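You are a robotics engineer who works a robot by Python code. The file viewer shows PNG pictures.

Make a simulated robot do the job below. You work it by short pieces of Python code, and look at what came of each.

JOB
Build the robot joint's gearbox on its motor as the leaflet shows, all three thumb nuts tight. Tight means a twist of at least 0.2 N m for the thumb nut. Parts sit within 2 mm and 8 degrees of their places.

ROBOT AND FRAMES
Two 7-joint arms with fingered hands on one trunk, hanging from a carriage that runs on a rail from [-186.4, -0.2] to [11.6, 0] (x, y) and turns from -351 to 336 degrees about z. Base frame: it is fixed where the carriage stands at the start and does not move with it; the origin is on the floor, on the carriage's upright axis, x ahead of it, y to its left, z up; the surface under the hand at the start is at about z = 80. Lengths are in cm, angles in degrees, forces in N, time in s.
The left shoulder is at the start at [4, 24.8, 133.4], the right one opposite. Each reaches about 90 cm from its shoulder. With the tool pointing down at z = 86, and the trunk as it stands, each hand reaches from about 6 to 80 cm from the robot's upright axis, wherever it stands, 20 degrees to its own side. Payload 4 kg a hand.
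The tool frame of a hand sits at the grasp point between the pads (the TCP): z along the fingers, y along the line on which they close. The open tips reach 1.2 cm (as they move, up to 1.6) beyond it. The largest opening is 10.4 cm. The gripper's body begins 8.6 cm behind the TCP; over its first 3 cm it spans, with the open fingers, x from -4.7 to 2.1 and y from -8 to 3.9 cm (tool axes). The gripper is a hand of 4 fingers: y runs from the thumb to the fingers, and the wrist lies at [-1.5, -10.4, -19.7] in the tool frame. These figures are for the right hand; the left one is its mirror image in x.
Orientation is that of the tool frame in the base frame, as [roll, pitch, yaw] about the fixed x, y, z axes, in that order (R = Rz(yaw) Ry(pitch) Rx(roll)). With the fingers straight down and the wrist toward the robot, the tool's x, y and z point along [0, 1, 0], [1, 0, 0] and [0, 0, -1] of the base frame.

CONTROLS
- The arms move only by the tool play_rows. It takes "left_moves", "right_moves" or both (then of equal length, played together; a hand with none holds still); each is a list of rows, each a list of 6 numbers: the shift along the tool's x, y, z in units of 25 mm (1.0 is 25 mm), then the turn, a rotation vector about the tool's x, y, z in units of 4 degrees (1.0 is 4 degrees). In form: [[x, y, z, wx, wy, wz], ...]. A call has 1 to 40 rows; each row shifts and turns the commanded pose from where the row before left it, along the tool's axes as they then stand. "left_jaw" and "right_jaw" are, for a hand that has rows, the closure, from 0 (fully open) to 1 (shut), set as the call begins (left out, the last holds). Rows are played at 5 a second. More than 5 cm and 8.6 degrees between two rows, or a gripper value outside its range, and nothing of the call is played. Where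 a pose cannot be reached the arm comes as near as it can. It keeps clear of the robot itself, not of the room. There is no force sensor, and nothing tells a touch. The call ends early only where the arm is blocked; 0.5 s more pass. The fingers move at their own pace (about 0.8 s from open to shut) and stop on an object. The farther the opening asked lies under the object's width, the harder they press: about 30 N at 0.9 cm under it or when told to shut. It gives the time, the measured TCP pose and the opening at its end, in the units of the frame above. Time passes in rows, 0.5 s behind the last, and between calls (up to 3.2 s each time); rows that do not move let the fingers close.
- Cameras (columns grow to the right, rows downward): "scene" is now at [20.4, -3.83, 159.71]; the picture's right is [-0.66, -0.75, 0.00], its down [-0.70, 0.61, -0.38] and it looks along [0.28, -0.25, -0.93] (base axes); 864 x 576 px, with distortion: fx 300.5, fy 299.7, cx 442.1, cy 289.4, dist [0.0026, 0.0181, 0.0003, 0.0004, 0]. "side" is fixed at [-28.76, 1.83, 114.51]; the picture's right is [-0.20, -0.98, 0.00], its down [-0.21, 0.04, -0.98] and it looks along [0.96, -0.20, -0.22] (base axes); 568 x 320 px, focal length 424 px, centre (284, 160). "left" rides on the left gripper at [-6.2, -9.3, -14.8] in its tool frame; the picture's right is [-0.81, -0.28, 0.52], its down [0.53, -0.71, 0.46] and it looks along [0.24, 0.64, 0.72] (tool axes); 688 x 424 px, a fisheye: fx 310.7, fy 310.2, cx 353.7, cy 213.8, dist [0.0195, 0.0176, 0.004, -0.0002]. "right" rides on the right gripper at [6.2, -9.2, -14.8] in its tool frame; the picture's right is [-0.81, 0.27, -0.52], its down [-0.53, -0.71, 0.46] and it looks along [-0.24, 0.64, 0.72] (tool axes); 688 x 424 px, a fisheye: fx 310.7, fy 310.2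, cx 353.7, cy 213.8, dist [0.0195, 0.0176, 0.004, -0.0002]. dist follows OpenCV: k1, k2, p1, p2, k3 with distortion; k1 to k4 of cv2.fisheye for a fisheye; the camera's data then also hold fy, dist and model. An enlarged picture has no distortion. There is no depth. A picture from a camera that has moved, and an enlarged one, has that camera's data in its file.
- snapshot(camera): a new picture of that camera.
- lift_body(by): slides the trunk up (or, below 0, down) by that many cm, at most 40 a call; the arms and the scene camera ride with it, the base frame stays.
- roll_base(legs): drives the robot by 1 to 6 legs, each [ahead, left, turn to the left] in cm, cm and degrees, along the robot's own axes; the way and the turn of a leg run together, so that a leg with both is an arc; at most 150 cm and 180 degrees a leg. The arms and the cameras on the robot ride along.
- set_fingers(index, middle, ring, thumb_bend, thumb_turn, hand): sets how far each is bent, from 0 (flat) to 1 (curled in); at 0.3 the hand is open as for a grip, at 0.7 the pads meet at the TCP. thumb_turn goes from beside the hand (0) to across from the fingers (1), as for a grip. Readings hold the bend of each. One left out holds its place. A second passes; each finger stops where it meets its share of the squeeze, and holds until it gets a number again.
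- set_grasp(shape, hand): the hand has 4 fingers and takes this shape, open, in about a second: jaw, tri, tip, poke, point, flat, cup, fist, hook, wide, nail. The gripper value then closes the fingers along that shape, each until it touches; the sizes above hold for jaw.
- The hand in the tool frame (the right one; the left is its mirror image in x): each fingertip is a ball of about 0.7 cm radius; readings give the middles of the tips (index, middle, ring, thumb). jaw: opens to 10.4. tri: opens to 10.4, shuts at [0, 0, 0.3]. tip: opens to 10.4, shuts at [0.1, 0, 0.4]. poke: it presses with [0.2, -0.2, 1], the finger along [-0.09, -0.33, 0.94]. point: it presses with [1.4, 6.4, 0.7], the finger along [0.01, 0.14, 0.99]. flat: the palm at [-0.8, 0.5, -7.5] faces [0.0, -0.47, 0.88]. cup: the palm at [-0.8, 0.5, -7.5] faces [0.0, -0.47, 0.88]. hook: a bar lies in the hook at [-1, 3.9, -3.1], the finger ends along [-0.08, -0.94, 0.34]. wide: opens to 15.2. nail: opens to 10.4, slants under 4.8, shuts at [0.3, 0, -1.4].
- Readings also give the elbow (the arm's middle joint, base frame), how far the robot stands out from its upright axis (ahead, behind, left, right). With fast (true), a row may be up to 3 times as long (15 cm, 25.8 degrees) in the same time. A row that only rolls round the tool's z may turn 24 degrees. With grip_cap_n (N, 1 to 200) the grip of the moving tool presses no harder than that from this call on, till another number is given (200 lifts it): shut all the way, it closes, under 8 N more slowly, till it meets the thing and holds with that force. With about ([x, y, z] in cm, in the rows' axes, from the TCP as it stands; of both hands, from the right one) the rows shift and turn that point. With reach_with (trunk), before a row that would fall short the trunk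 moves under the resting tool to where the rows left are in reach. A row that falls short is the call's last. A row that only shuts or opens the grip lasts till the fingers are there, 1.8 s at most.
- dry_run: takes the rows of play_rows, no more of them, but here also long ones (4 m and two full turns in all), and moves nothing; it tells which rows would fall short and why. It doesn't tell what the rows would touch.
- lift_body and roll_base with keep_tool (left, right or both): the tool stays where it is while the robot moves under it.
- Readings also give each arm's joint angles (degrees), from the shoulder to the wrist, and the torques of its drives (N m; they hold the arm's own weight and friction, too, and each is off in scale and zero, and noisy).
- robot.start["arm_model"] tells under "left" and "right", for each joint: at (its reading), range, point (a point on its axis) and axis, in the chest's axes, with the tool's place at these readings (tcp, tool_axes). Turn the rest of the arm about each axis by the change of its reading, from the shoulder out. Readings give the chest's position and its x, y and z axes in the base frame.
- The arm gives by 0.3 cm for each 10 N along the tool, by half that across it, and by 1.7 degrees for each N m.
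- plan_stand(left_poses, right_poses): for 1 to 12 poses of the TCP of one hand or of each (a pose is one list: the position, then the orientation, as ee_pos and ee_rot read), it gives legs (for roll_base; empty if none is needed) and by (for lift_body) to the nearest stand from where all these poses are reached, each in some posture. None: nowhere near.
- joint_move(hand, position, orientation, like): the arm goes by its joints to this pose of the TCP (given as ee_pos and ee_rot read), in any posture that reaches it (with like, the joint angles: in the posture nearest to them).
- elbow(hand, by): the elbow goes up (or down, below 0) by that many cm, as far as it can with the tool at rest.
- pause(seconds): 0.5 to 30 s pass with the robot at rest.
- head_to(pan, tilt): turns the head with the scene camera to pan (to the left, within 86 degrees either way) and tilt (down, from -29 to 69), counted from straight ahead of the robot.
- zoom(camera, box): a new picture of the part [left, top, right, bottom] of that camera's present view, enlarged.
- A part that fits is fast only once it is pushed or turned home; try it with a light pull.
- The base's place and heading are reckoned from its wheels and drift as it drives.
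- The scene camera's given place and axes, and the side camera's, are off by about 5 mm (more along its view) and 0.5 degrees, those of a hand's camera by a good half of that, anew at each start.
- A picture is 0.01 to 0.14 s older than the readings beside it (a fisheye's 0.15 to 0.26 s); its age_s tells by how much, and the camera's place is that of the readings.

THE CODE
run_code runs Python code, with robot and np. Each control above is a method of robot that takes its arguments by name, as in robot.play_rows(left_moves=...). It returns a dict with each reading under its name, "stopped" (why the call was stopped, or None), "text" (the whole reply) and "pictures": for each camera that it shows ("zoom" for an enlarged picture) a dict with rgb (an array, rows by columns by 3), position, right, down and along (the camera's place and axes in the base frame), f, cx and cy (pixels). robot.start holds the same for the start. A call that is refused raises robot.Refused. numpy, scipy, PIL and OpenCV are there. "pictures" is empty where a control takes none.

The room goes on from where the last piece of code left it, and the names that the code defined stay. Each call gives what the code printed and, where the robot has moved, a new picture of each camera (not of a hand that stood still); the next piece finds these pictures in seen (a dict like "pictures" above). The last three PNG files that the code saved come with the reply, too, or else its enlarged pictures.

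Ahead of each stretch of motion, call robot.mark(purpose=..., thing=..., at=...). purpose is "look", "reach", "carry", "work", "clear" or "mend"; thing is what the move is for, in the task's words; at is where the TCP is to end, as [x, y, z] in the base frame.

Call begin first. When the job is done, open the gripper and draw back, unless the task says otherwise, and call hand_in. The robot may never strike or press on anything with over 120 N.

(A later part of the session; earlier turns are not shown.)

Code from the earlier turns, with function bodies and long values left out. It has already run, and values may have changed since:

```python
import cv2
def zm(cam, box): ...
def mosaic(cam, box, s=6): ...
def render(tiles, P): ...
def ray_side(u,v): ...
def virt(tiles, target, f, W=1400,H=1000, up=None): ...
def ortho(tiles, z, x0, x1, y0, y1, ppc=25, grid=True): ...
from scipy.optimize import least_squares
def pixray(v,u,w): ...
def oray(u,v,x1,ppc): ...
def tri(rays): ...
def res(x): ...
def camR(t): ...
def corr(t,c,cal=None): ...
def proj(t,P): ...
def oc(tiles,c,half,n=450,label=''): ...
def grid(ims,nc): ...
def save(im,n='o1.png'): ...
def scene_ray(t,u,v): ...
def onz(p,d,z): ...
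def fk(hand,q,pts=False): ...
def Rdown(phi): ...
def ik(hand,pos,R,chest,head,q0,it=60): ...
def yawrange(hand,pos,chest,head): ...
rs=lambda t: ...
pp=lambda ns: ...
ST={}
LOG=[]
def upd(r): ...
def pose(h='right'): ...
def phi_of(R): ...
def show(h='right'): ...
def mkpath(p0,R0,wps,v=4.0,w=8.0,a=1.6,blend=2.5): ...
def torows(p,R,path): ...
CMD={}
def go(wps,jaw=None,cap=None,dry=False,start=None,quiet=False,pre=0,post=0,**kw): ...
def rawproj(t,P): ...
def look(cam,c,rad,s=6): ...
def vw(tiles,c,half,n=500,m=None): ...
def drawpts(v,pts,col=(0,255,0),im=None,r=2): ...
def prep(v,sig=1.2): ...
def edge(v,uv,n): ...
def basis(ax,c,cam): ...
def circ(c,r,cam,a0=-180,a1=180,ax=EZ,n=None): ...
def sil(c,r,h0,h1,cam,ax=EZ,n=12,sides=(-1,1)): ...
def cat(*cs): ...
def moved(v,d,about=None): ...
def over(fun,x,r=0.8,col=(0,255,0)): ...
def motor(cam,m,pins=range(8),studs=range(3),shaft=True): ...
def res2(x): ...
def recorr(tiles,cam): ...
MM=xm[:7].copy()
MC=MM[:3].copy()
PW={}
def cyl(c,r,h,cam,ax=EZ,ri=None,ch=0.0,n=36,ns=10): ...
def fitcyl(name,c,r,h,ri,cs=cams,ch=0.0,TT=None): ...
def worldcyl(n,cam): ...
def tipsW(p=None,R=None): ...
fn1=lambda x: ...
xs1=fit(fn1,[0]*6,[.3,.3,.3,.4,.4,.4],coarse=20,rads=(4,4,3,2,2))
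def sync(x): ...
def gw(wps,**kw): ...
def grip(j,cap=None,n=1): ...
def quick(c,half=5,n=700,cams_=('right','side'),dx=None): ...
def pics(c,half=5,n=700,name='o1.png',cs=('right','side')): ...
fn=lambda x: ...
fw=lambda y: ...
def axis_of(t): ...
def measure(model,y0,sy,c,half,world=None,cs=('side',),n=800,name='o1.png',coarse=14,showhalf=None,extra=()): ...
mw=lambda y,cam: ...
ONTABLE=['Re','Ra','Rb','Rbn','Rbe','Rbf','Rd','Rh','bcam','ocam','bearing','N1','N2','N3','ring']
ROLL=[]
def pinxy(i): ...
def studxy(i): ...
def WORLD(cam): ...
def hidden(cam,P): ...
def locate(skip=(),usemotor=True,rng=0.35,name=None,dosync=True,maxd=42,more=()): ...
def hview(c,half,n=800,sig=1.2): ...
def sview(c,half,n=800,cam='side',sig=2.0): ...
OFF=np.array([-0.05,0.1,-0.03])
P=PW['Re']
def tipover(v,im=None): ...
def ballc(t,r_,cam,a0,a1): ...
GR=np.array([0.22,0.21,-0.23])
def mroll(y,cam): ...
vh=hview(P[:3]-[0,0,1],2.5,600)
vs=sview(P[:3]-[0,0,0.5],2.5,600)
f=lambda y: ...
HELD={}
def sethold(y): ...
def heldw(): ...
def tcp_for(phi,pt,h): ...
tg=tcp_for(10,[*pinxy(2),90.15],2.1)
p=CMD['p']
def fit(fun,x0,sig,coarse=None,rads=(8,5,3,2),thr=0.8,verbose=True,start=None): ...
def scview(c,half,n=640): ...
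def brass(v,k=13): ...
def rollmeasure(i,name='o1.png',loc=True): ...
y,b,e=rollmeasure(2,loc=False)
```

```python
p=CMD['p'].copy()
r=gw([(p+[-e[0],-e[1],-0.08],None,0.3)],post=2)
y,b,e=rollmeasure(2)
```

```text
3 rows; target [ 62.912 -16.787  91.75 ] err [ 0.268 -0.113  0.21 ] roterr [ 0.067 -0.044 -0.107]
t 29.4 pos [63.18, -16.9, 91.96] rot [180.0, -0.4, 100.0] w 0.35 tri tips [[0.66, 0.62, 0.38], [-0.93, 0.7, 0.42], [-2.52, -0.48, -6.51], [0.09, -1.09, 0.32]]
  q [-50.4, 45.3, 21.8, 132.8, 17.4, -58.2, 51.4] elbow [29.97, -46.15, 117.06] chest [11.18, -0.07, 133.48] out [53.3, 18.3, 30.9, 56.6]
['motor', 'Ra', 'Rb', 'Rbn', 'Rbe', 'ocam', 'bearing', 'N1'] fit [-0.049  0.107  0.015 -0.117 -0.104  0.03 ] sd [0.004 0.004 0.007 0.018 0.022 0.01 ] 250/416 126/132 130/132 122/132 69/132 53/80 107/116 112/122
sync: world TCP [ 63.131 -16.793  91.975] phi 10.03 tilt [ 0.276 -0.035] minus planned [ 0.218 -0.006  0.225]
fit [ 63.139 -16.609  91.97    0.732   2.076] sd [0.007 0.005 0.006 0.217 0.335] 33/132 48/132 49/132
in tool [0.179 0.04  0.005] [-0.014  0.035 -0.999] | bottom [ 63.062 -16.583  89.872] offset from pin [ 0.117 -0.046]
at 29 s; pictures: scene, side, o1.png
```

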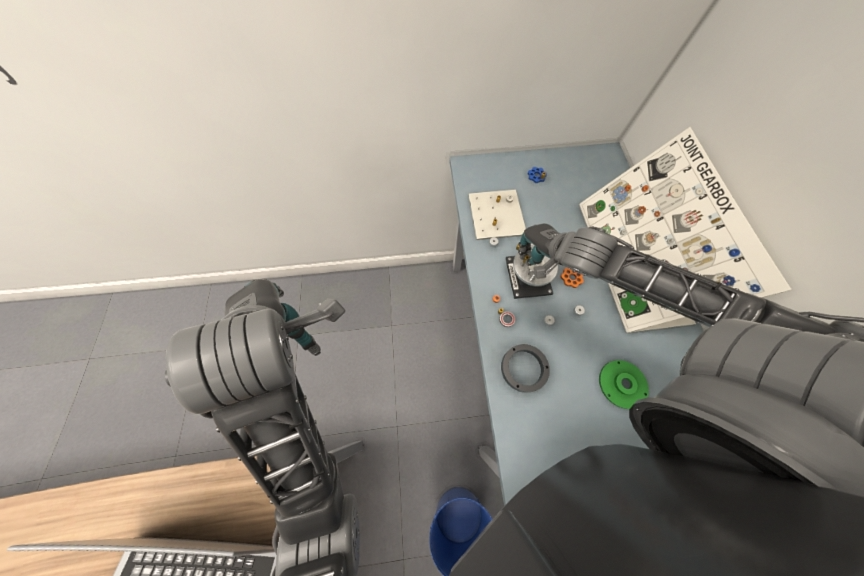

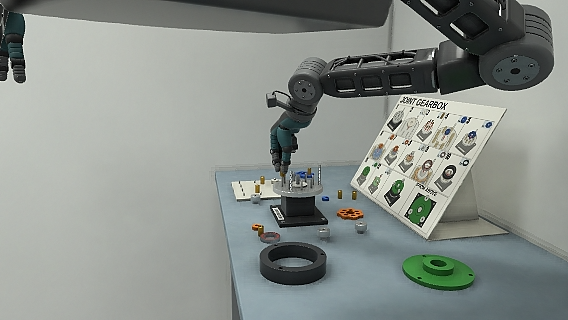

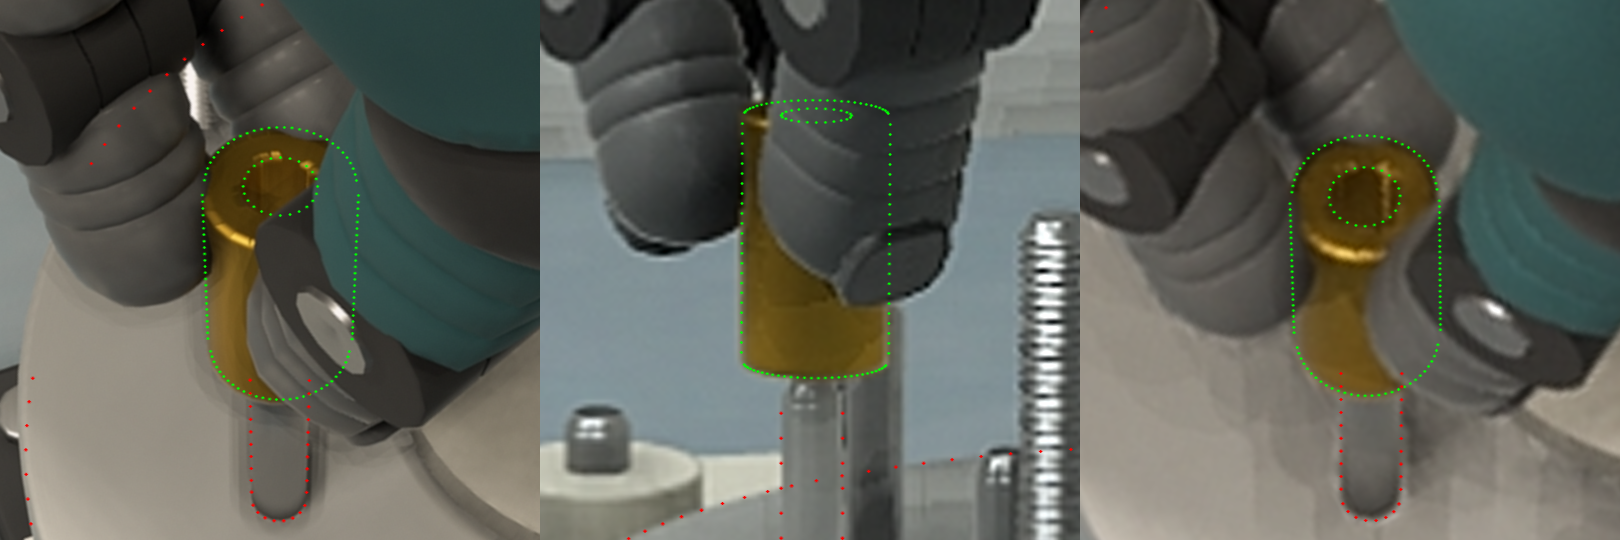

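```python
r=upd(robot.pause(seconds=0.5)); show()
y,b,e=rollmeasure(2)
```

```text
t 29.9 pos [63.17, -16.91, 91.95] rot [180.0, -0.4, 100.0] w 0.35 tri tips [[0.66, 0.62, 0.38], [-0.93, 0.7, 0.42], [-2.52, -0.48, -6.51], [0.09, -1.09, 0.32]]
  q [-50.4, 45.3, 21.8, 132.8, 17.4, -58.2, 51.4] elbow [29.97, -46.15, 117.06] chest [11.18, -0.07, 133.48] out [53.3, 18.3, 30.9, 56.6]
['motor', 'Ra', 'Rb', 'Rbn', 'Rbe', 'ocam', 'bearing', 'N1'] fit [-0.045  0.092  0.014 -0.127 -0.104  0.021] sd [0.004 0.004 0.007 0.018 0.022 0.01 ] 254/416 127/132 127/132 124/132 66/132 58/80 108/116 112/122
sync: world TCP [ 63.125 -16.818  91.964] phi 10.02 tilt [ 0.266 -0.035] minus planned [-0.006 -0.025 -0.01 ]
fit [ 63.119 -16.614  91.96    0.238   2.35 ] sd [0.006 0.005 0.005 0.205 0.314] 51/132 49/132 50/132
in tool [0.202 0.03  0.005] [-0.007  0.041 -0.999] | bottom [ 63.033 -16.605  89.862] offset from pin [ 0.088 -0.068]
at 30 s; pictures: scene, side, o1.png
```

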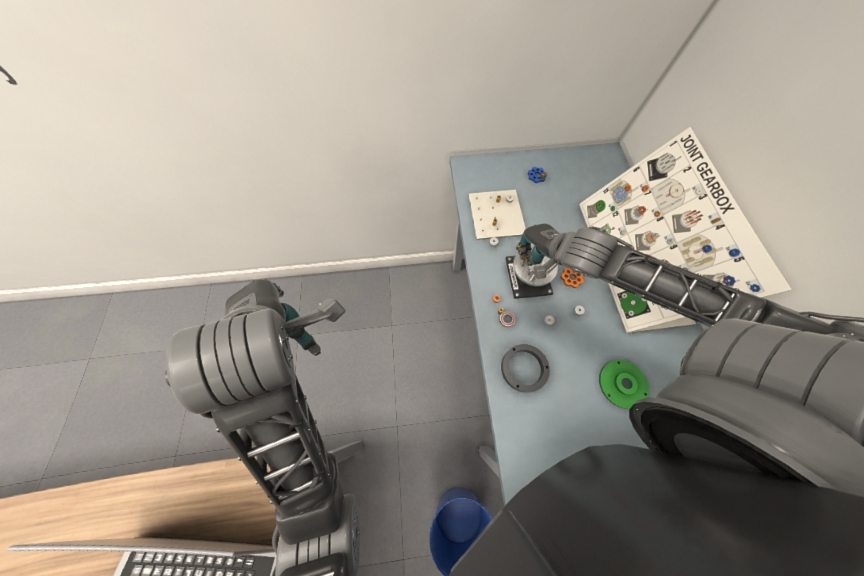

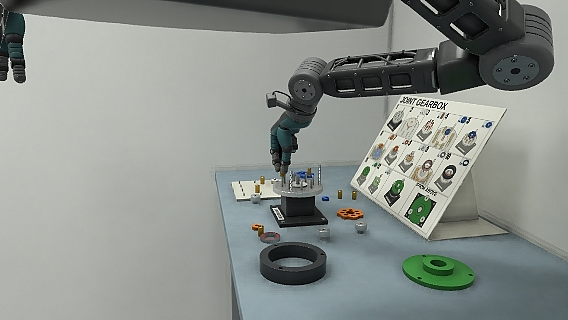

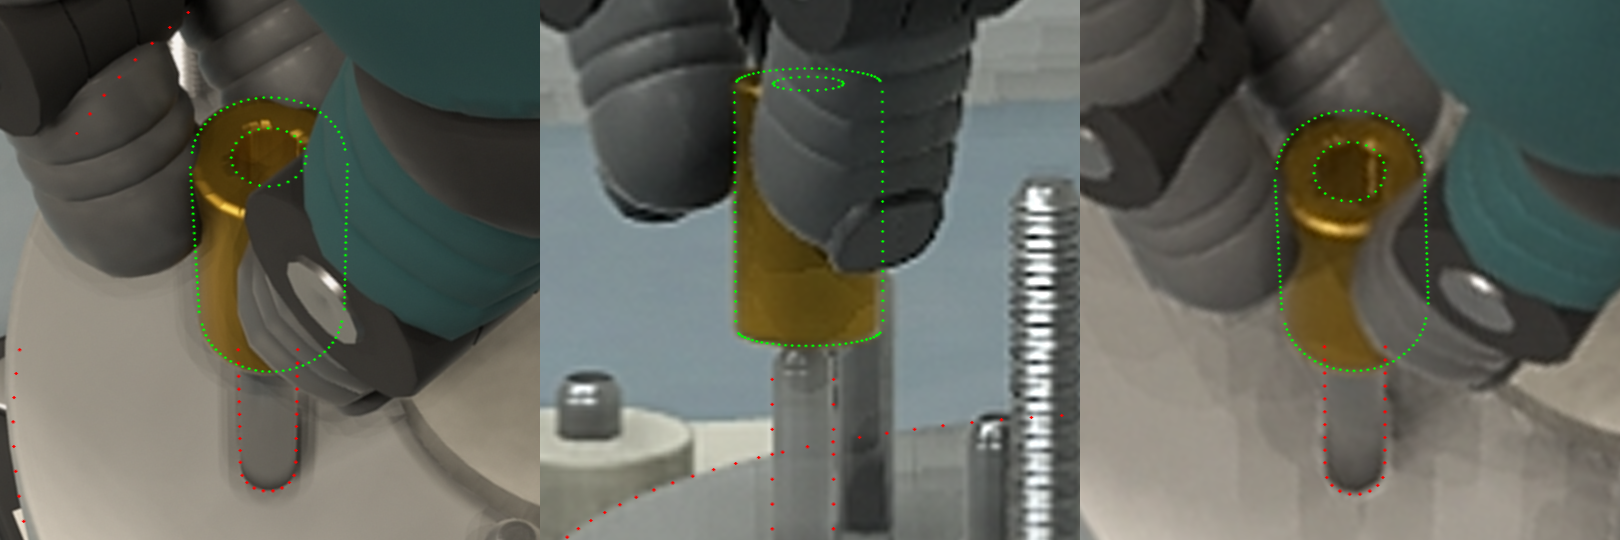

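```python
def go(wps,jaw=None,cap=None,dry=False,start=None,quiet=False,pre=0,post=0,**kw):
    p,R=pose() if start is None else start
    path=mkpath(p,R,wps,**kw)
    if post:   # a slow last bit, so that the arm has settled when the picture is taken
        pa=path[-2][0] if len(path)>1 else p; pe,Re_=path[-1]; d=pe-pa; L=np.linalg.norm(d)
        if L>1e-6:
            u=d/L; s=min(0.06,0.4*L); path=path[:-1]+[(pe-u*s*k,Re_) for k in np.linspace(1,0,post+1)**1.5]
    rows=[[0]*6]*pre+torows(p,R,path)
    if dry:
        r=robot.dry_run(right_moves=rows); print(len(rows),r['text'].split('right fingertips')[0]); return r
    args={}
    if jaw is not None: args['right_jaw']=float(jaw)
    if cap is not None: args['grip_cap_n']=cap
    t0=ST['clock']
    for i in range(0,len(rows),40):
        r=upd(robot.play_rows(right_moves=rows[i:i+40],**args))
        if r.get('stopped'): print(r['text']); break
    CMD['p'],CMD['R']=path[-1]
    if not quiet:
        print(len(rows),'rows %.1fs; target'%(ST['clock']-t0),path[-1][0],'read+OFF err',pose()[0]+OFF-path[-1][0]); show()
    return r
def show(h='right'):
    print(' t',ST['clock'],ST[h+'_ee_pos'],ST[h+'_ee_rot'],'w',ST[h+'_gripper_width'],'tips',[ST[h+'_fingertips'][i] for i in(0,1,3)],'q',ST[h+'_joint angles'],'elb',ST[h+'_elbow'])
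p=CMD['p'].copy()
r=gw([(p+[-0.06,0.05,-0.06],None,0.3,0.03),(p+[-0.06,0.05,-0.95],None,0.4)],post=2)
y,b,e=rollmeasure(2)
```

```text
5 rows 1.3s; target [ 63.065 -16.768  91.014] read+OFF err [ 0.055 -0.012 -0.024]
 t 31.2 [63.17, -16.88, 91.02] [-179.9, -0.4, 100.0] w 0.23 tips [[0.94, 0.55, 0.41], [-0.93, 0.7, 0.42], [0.07, -1.07, 0.29]] q [-49.8, 44.9, 20.4, 131.6, 16.3, -57.3, 51.5] elb [30.12, -46.26, 116.53]
['motor', 'Ra', 'Rb', 'Rbn', 'Rbe', 'bcam', 'ocam', 'bearing', 'N1'] fit [-0.251  0.022 -0.008 -0.075 -0.106  0.029] sd [0.004 0.004 0.006 0.017 0.021 0.01 ] 249/416 130/132 130/132 131/132 68/132 61/80 57/80 106/116 114/122
sync: world TCP [ 62.919 -16.858  91.012] phi 10.03 tilt [0.301 0.062] minus planned [-0.145 -0.09  -0.002]
fit [ 63.058 -16.586  91.035   0.305   1.305] sd [0.008 0.007 0.006 0.247 0.408] 33/132 43/132 37/132
in tool [ 0.244  0.184 -0.022] [-0.004  0.021 -1.   ] | bottom [ 63.01  -16.575  88.936] offset from pin [ 0.065 -0.038]
at 31 s; pictures: scene, right, side, o1.png
```

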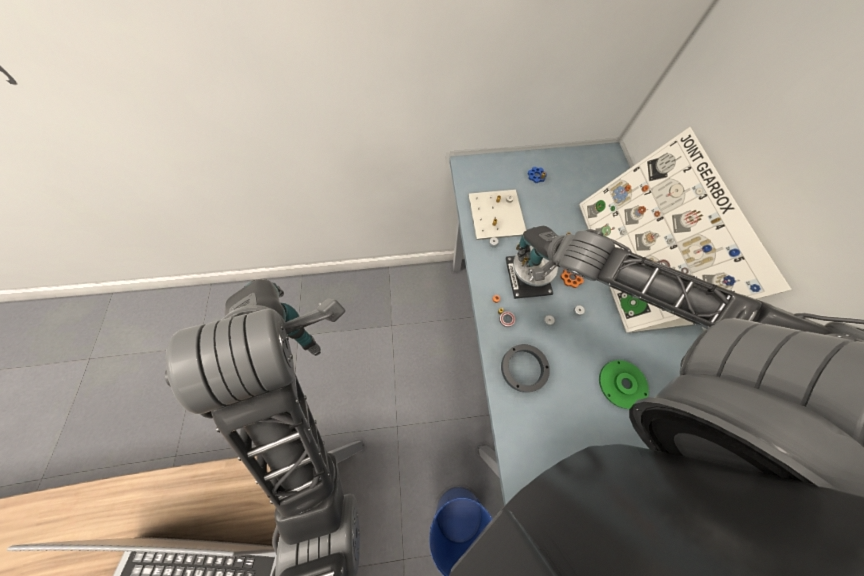

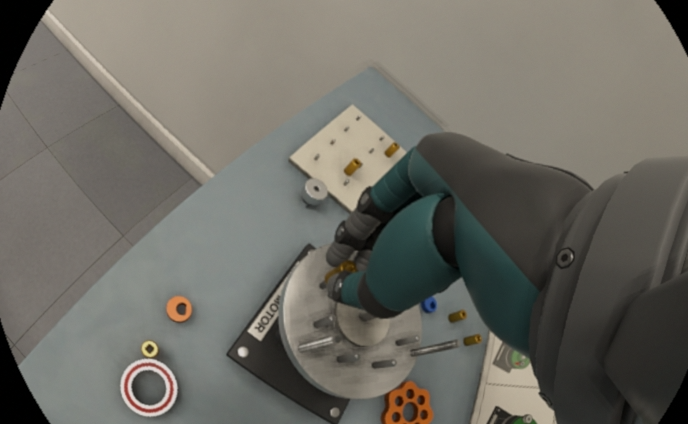

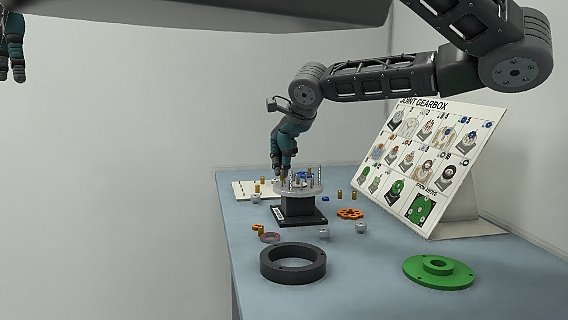

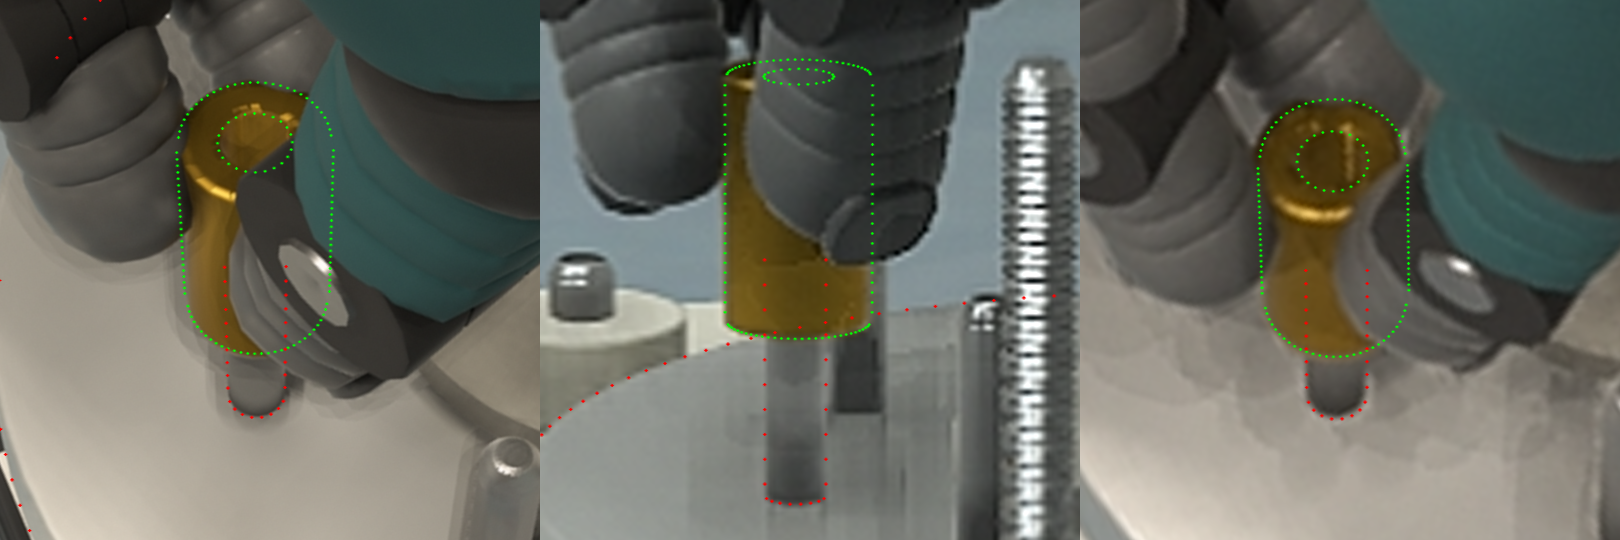

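```python
GR=np.array([0.2,0.12,-0.2])
def release_roller(i,w=2.2):
    robot.mark(purpose='clear',thing='roller',at=list(map(float,CMD['p']+[0,0,3])))
    upd(robot.play_rows(right_moves=[[0]*6],right_jaw=1-w/10.4)); ROLL.append(i)
def settle(): upd(robot.pause(seconds=0.5))
def rollcheck(n,name='o1.png'):
    P=PW[n][:3]; print('roller top in tool',CMD['R'].T@(P-CMD['p']))
    vh=hview(P-[0,0,0.5],3.2,540); vs=sview(P+[0,0,0.5],3.2,540); vm=sview(MC+[0,0,1.5],5,540)
    save(np.hstack([drawpts(vh,mroll(list(P)+[0,0],vh['position'])[0],r=0.7),vs['rgb'],vm['rgb']]),name)
release_roller(2)
P=PW['Rbe'][:3]; p=CMD['p'].copy(); tg=P-Rdown(-30)@GR
robot.mark(purpose='reach',thing='roller',at=list(map(float,tg)))
r=gw([(p+[0,0,3.2],None,2.0,1.0),([tg[0]+2,tg[1]-1.5,93.5],-12),([tg[0],tg[1],87],-30),(tg,-30,1.5)],post=2,blend=3,jaw=1-2.6/10.4)
settle(); x=locate(); rollcheck('Rbe')
```

```text
14 rows 3.1s; target [ 52.818 -10.12   81.898] read+OFF err [ 0.092  0.1   -0.078]
 t 35.4 [52.96, -10.12, 81.85] [-179.9, -0.2, 59.9] w 2.44 tips [[0.91, 1.99, 0.43], [-0.8, 1.94, 0.37], [0.01, -2.06, 0.34]] q [-32.6, 22.2, -13.2, 124.6, -26.2, -86.4, 90.1] elb [24.28, -35.29, 106.28]
['motor', 'Rbn', 'Rbe', 'Rh', 'ocam', 'N1', 'N2'] fit [-0.266  0.069  0.018 -0.097  0.114 -0.025] sd [0.006 0.009 0.013 0.034 0.025 0.019] 191/388 128/132 98/132 122/132 70/80 113/122 29/122
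sync: world TCP [ 52.704 -10.061  81.888] phi -30.13 tilt [0.127 0.1  ] minus planned [-0.114  0.058 -0.011]
roller top in tool [ 0.208  0.247 -0.211]
at 36 s; pictures: scene, right, side, o1.png
```

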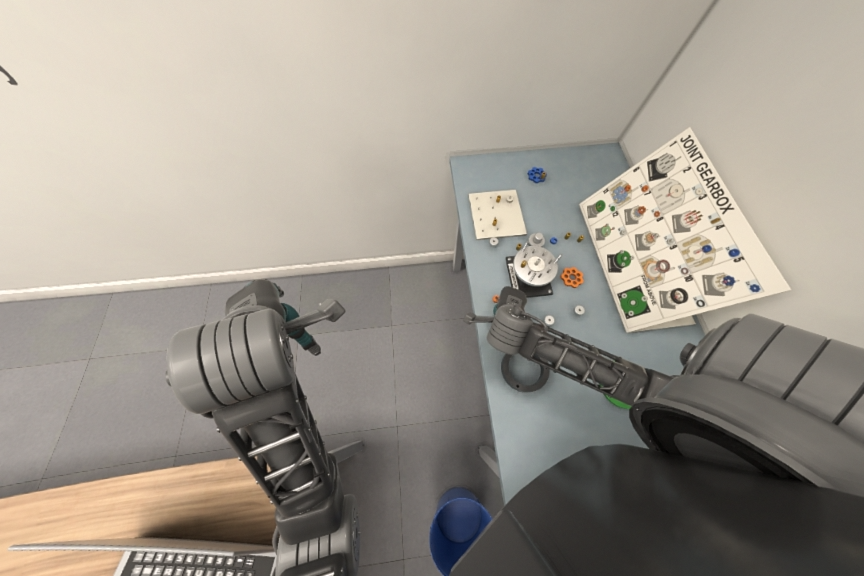

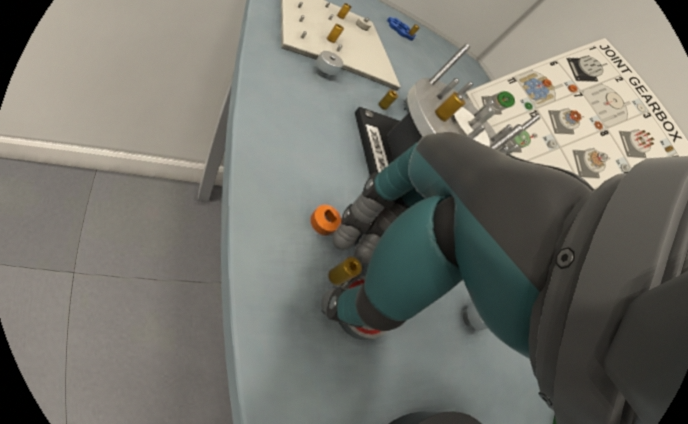

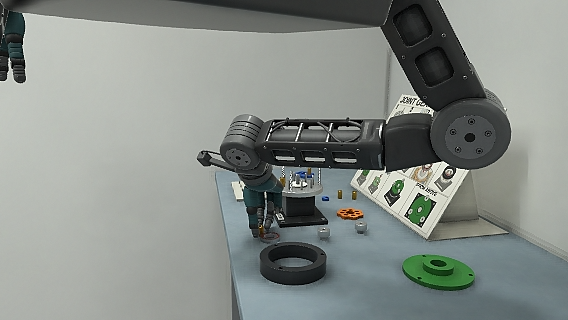

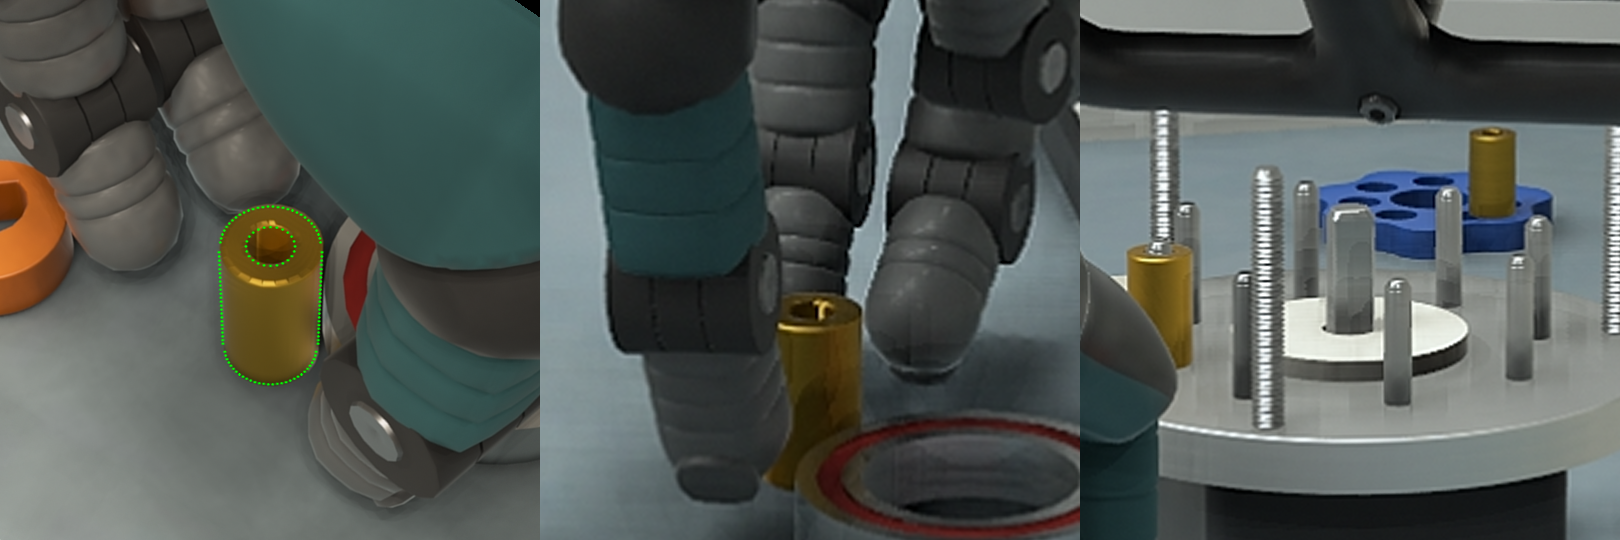

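```python
def take_roller(n):
    P=PW[n][:3]; upd(robot.play_rows(right_moves=[[0]*6],right_jaw=1.0,grip_cap_n=6)); show()
    c=CMD['R'].T@(P-CMD['p']); HELD['c']=np.array([0.2,0.08,c[2]]); HELD['ax']=np.array([0,0,-1.]); ONTABLE.remove(n)
def carry_roller(i,phi,via=(),zt=95.4):
    tg=tcp_for(phi,[*pinxy(i),90.1],2.1); p=CMD['p'].copy(); ph0=phi_of(CMD['R'])
    robot.mark(purpose='carry',thing='roller',at=list(map(float,tg-[0,0,1.2])))
    r=gw([([p[0],p[1],p[2]+4],None,2.5,1.5),([p[0],p[1],zt],ph0+(phi-ph0)*0.4,None,3.0)]+list(via)+[([tg[0],tg[1],zt],phi,None,1.2),(tg,phi,1.0)],post=2)
    settle(); return rollmeasure(i)
take_roller('Rbe')
y,b,e=carry_roller(4,0)
```

```text
t 37.4 [52.96, -10.13, 81.86] [-179.9, -0.2, 59.9] w 0.17 tips [[0.92, 0.5, 0.44], [-0.93, 0.88, 0.43], [-0.01, -1.05, 0.34]] q [-32.6, 22.2, -13.2, 124.6, -26.2, -86.4, 90.1] elb [24.28, -35.29, 106.28]
14 rows 1.6s; target [ 59.272 -20.343  91.989] read+OFF err [-5.982 10.063  0.931]
 t 39.0 [53.34, -10.38, 92.95] [-179.8, 0.3, 70.0] w 0.17 tips [[0.92, 0.5, 0.44], [-0.93, 0.88, 0.43], [-0.01, -1.05, 0.34]] q [-35.7, 29.1, -6.9, 143.9, -17.4, -95.2, 76.9] elb [26.05, -39.02, 108.43]
['ocam', 'bearing', 'N1', 'N2', 'N3'] fit [-0.045 -0.011 -0.006 -0.119  0.142  0.076] sd [0.012 0.012 0.018 0.052 0.045 0.025] 79/80 55/116 117/122 101/122 107/122
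sync: world TCP [ 53.345 -10.421  92.964] phi -19.92 tilt [-0.145  0.364] minus planned [-5.926  9.922  0.975]
fit [ 53.285 -10.372  93.284   0.348   0.599] sd [0.009 0.008 0.007 0.343 1.025] 28/132 40/132 0/132
in tool [ 0.024 -0.075 -0.32 ] [-0.007  0.007 -1.   ] | bottom [ 53.263 -10.36   91.184] offset from pin [-6.089  9.784]
at 39 s; pictures: scene, right, side, o1.png
```

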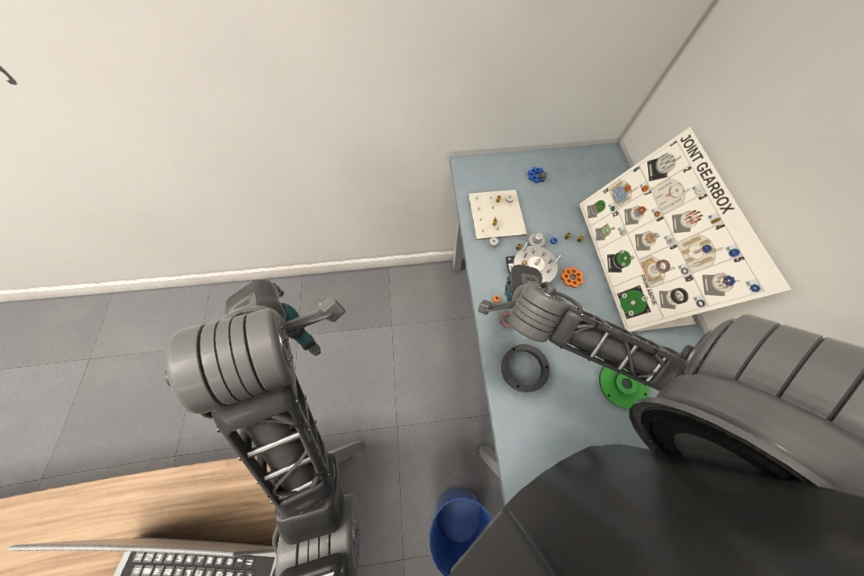

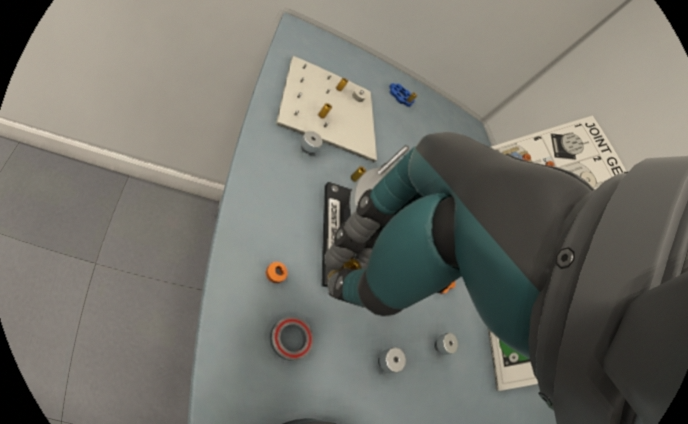

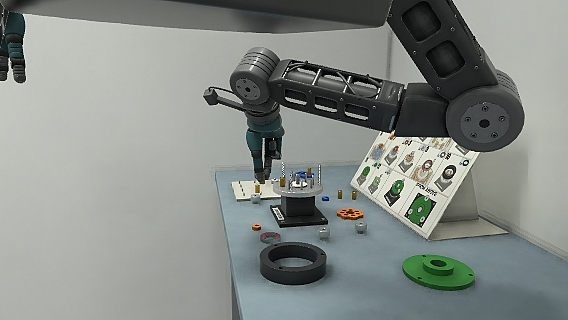

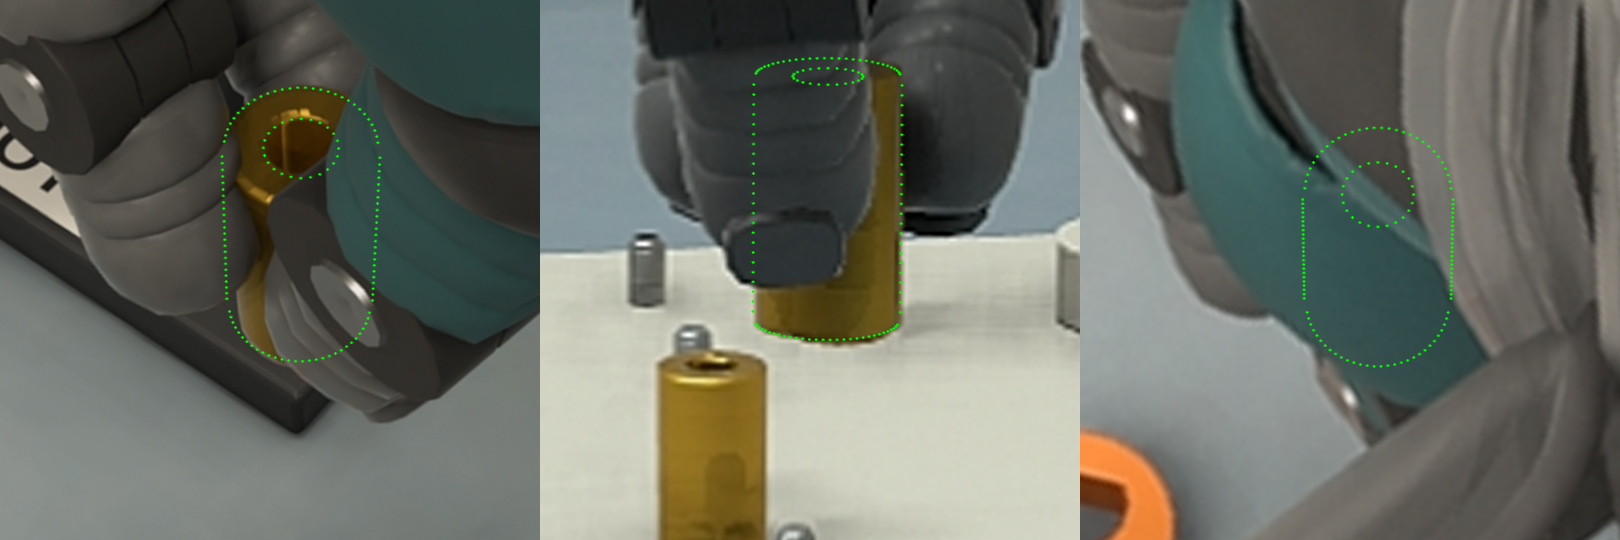

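```python
print([l for l in LOG[-2]['text'].split('\n') if not l.startswith(('left','right_','chest','head','robot','stands','trunk','clock'))])
def elb(pos,phi,cz=None,head=None,cx=None):
    ch=np.array(ST['chest position']); 
    if cz: ch[2]=cz
    q,e=ik('right',pos,Rdown(phi),ch,head if head is not None else ST['robot x, y, heading'][2],ST['right_joint angles'],200); return 'X%.1f'%e if e>0.1 else '%d/%d'%(q[3],q[5])
for cz in (133.4,137,140,143):
    print(cz,[elb(pp_,ph,cz) for pp_,ph in [((59.3,-20.3,95.4),0),((60.3,-22.7,95.4),15),((63,-23.7,95.4),20),((60.3,-17.6,95.4),70),((80.9,-13.2,82.7),40),((72.2,-19,81.9),100),((73,-38,81.9),0),((89.3,-15.9,82.7),0)]])
```

```text
['right hand out of reach, approached as far as the arm can: row 5 (row 5: joint 4 at its end (1 is at the shoulder); short by 1.9 cm and 3.0 degrees)', "right joints allow a turn about the tool's z of: [50.0, 0.0]"]
133.4 ['X0.5', '138/-52', '133/-48', '126/-47', '82/-28', '74/-57', '92/-24', '70/-49']
137 ['138/-60', '134/-46', '128/-43', '122/-41', '76/-24', 'X7.0', '86/-21', '63/-43']
140 ['134/-57', '130/-42', '124/-38', '118/-34', '70/-19', 'X9.4', '81/-18', '56/-38']
143 ['129/-54', '125/-38', '120/-33', '114/-26', '63/-14', '52/48', '74/-15', '47/-33']
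at 39 s; pictures: none, as the robot has not moved
```

```python
def gw(wps,**kw):
    st=(CMD['p'],CMD['R']); kd={k:v for k,v in kw.items() if k in('v','w','a','blend')}
    path=mkpath(st[0],st[1],wps,**kd); rows=torows(st[0],st[1],path)
    if len(rows)<=40 and (np.linalg.norm(path[-1][0]-st[0])>1.5 or len(rows)>5):
        d=robot.dry_run(right_moves=rows)
        if 'every row is in reach' not in d['text']: raise RuntimeError(d['text'])
    r=go(wps,start=st,**kw)
    if 'out of reach' in r['text'] or r.get('stopped'): raise RuntimeError([l for l in r['text'].split('\n') if not l.startswith(('left','right_','chest','head','robot','stands','trunk','clock'))])
    return r
def lift(by):
    z0=ST['chest position'][2]; r=upd(robot.lift_body(by=by)); CMD['p']=CMD['p']+[0,0,by]; show(); print(' chest',ST['chest position'],'read+OFF err',pose()[0]+OFF-CMD['p'])
OFF=np.array([-0.12,0.08,0.0])
lift(4.5)
tg=tcp_for(0,[*pinxy(4),90.3],2.1); p=CMD['p'].copy()
r=gw([([tg[0],tg[1],95.8],0,None,1.2),(tg,0,1.0)],post=2)
settle(); y,b,e=rollmeasure(4)
```

```text
t 40.7 [53.23, -10.44, 97.4] [-179.8, 0.1, 70.0] w 0.08 tips [[0.81, 0.55, 0.36], [-0.93, 0.88, 0.43], [-0.13, -1.02, 0.28]] q [-35.5, 29.6, -7.2, 143.8, -17.2, -95.4, 77.5] elb [26.08, -39.02, 113.02]
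 chest [11.34, -0.02, 137.83] read+OFF err [-0.235  0.061 -0.064]
11 rows 2.7s; target [ 59.441 -20.181  92.08 ] read+OFF err [-0.121  0.071  0.11 ]
 t 43.4 [59.44, -20.19, 92.19] [179.6, -0.2, 89.7] w 0.13 tips [[0.83, 0.51, 0.43], [-0.74, 0.96, 0.36], [0.04, -0.91, 0.3]] q [-53.7, 33.4, 18.5, 132.2, 3.9, -56.7, 57.1] elb [23.43, -44.57, 119.66]
['motor', 'Rbn', 'ocam', 'bearing', 'N1'] fit [-0.092  0.113 -0.118  0.035 -0.009  0.019] sd [0.007 0.006 0.015 0.038 0.029 0.016] 216/388 131/132 76/80 44/116 114/122
sync: world TCP [ 59.338 -20.087  92.052] phi -0.38 tilt [ 0.333 -0.411] minus planned [-0.103  0.094 -0.027]
fit [ 59.512 -19.983  92.373   0.681   4.795] sd [0.007 0.006 0.006 0.236 0.473] 39/132 39/132 23/132
in tool [ 0.107  0.176 -0.319] [-0.005  0.091 -0.996] | bottom [ 59.337 -19.958  90.28 ] offset from pin [-0.015  0.185]
at 44 s; pictures: scene, right, left, side, o1.png
```

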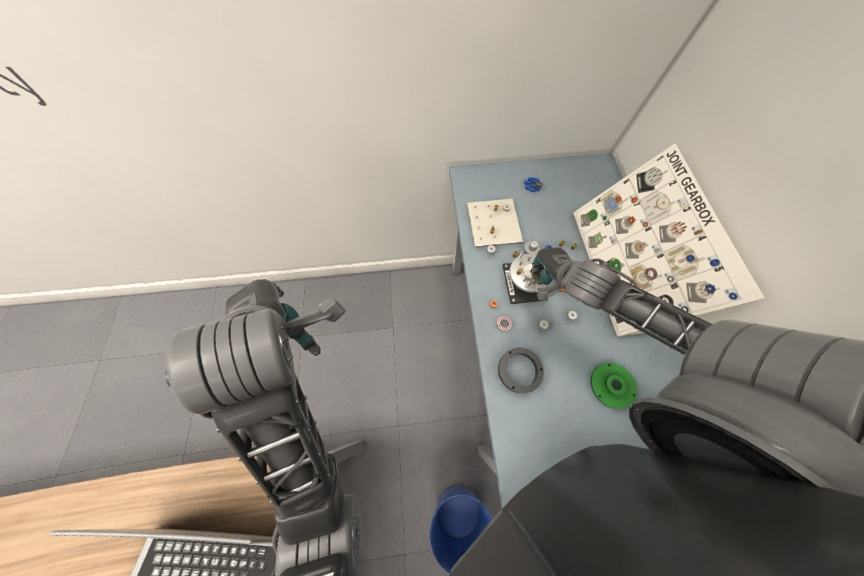

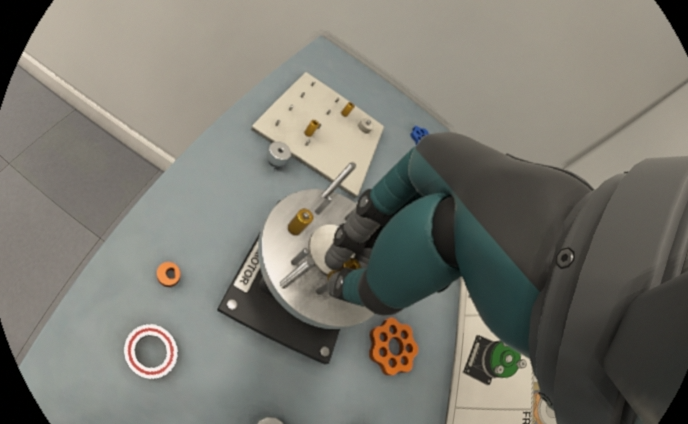

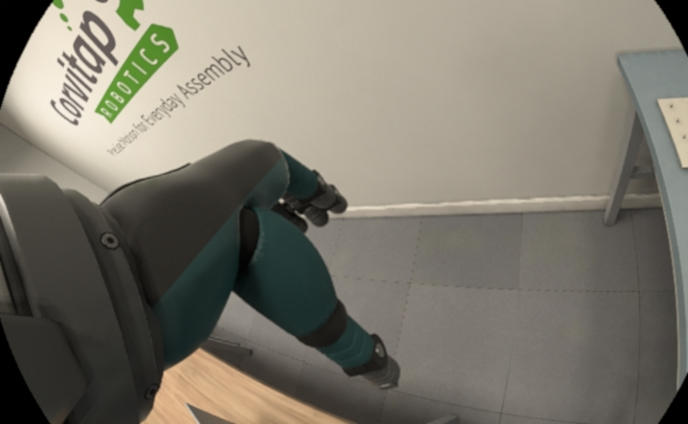

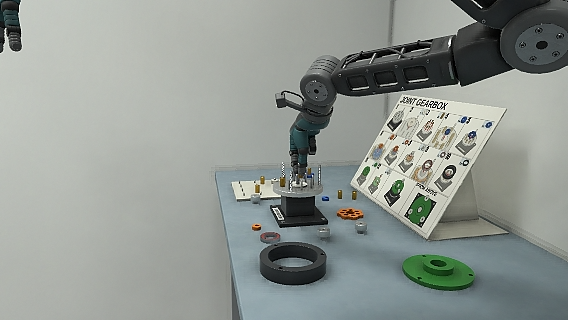

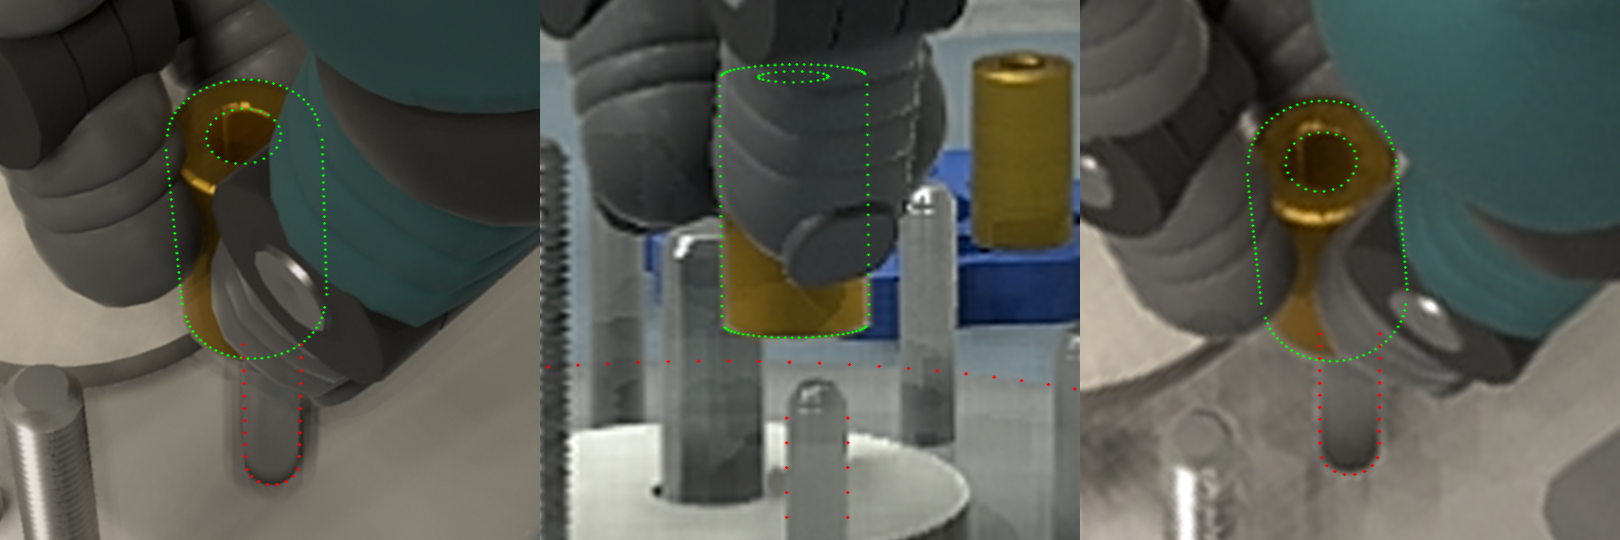

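```python
def thread(i,b,e,zb=89.55):
    p=CMD['p'].copy(); dz=zb-b[2]; d=np.r_[-e,0]
    pre=min(0,max(dz,89.98-b[2]))
    gw([(p+d+[0,0,pre*0.6],None,0.35,0.05),(p+d+[0,0,dz],None,0.35)],post=2,quiet=True); settle()
    return rollmeasure(i)
def finish_roller(i,b,e,w=2.2):
    p=CMD['p'].copy(); gw([(p+np.r_[-0.5*e,88.9-b[2]],None,0.45)],quiet=True); release_roller(i,w)
y,b,e=thread(4,b,e)
```

```text
['motor', 'Rbn', 'ocam', 'bearing', 'N1'] fit [-0.092  0.055 -0.108  0.023 -0.076  0.071] sd [0.007 0.005 0.015 0.036 0.029 0.016] 215/388 132/132 78/80 52/116 115/122
sync: world TCP [ 59.418 -20.415  91.452] phi -0.23 tilt [ 0.121 -0.576] minus planned [ 0.065 -0.143  0.13 ]
fit [ 59.498 -20.252  91.665   1.63    2.986] sd [0.008 0.007 0.006 0.265 0.496] 37/132 39/132 16/132
in tool [ 0.164  0.082 -0.212] [-0.026  0.062 -0.998] | bottom [ 59.389 -20.192  89.568] offset from pin [ 0.037 -0.049]
at 45 s; pictures: scene, right, side, o1.png
```

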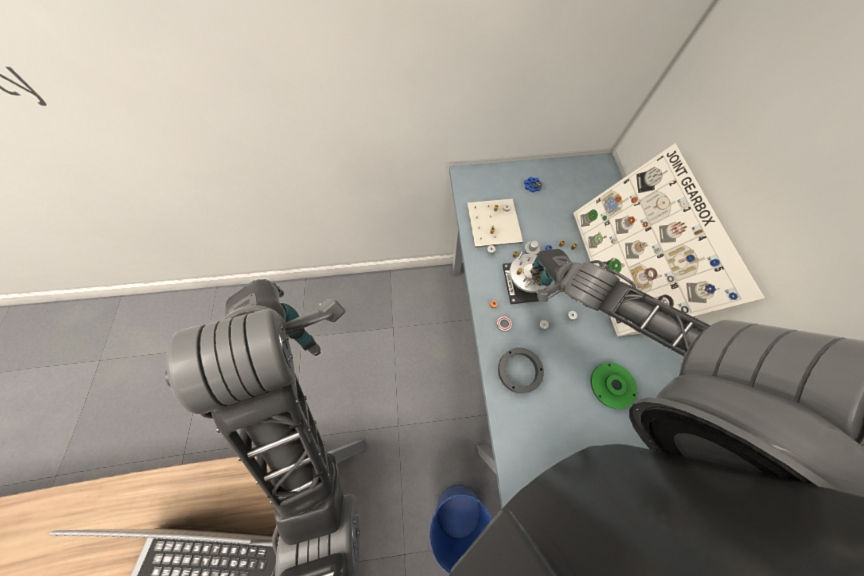

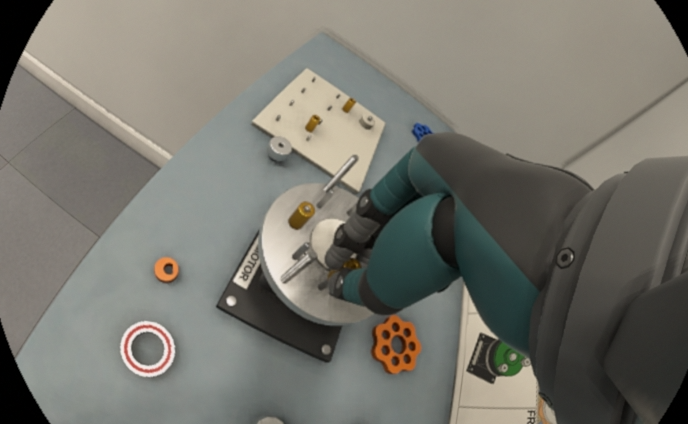

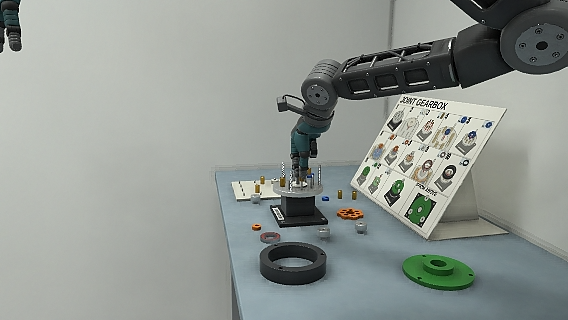

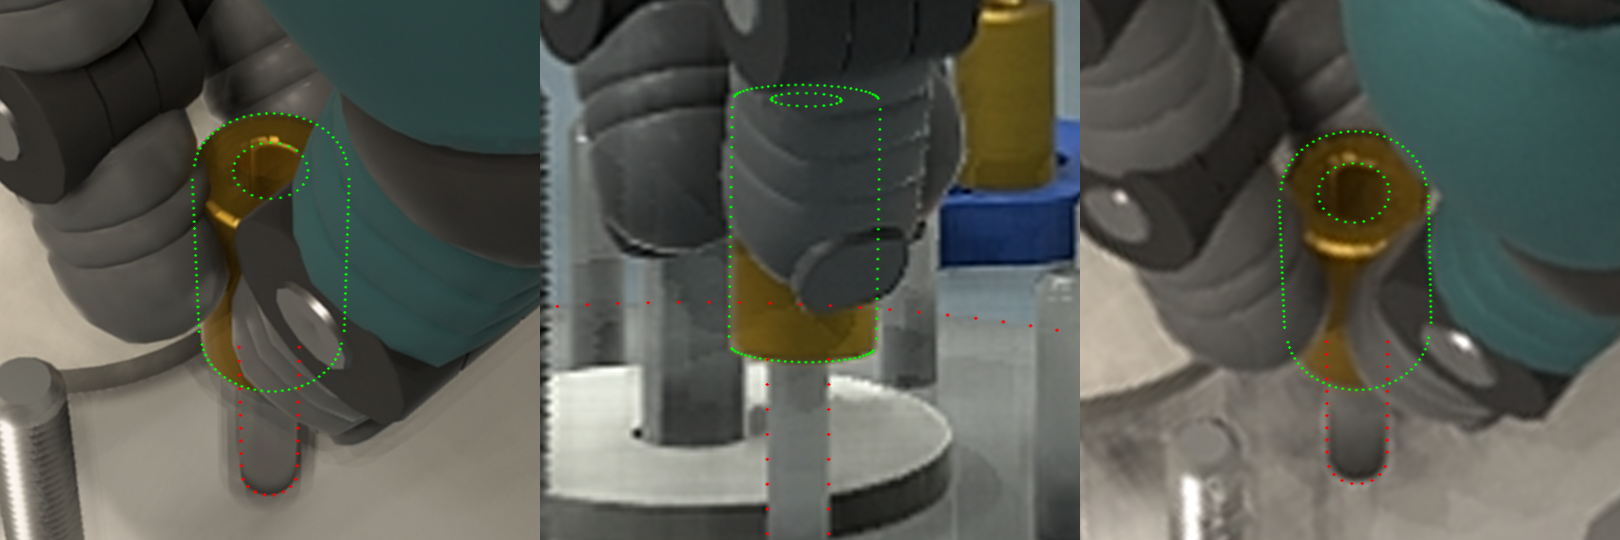

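```python
def goto_roller(n,phi,zt=94.3,w=2.6,via=(),zv=None):
    P=PW[n][:3]; p=CMD['p'].copy(); tg=P-Rdown(phi)@GR; ph0=phi_of(CMD['R'])
    robot.mark(purpose='reach',thing='roller',at=list(map(float,tg)))
    gw([([p[0],p[1],zt],None,2.0,1.0)]+list(via)+[([tg[0],tg[1],zv or zt-1],phi,None,4.0),(tg+[0,0,3],phi,None,0.5),(tg,phi,1.3)],post=2,jaw=1-w/10.4)
    settle(); locate(); rollcheck(n)
finish_roller(4,b,e)
goto_roller('Ra',0)
```

```text
15 rows 3.1s; target [ 74.211 -34.617  81.896] read+OFF err [-0.181  0.037 -0.096]
 t 50.7 [74.15, -34.66, 81.8] [-179.9, 0.0, 90.2] w 2.6 tips [[0.86, 1.97, 0.41], [-0.96, 2.03, 0.44], [-0.01, -2.06, 0.33]] q [-35.0, 43.3, 18.8, 86.0, 32.5, -32.0, 29.9] elb [33.08, -43.2, 117.32]
['motor', 'Ra', 'Rbn', 'Rd', 'Rh', 'bcam', 'N1'] fit [-0.107 -0.036 -0.054 -0.119 -0.158  0.012] sd [0.003 0.002 0.006 0.016 0.019 0.011] 94/360 105/132 129/132 121/132 68/132 58/80 107/122
sync: world TCP [ 74.083 -34.656  81.756] phi 0.21 tilt [-0.12  -0.058] minus planned [-0.128 -0.039 -0.139]
roller top in tool [ 0.238  0.25  -0.34 ]
at 51 s; pictures: scene, right, side, o1.png
```

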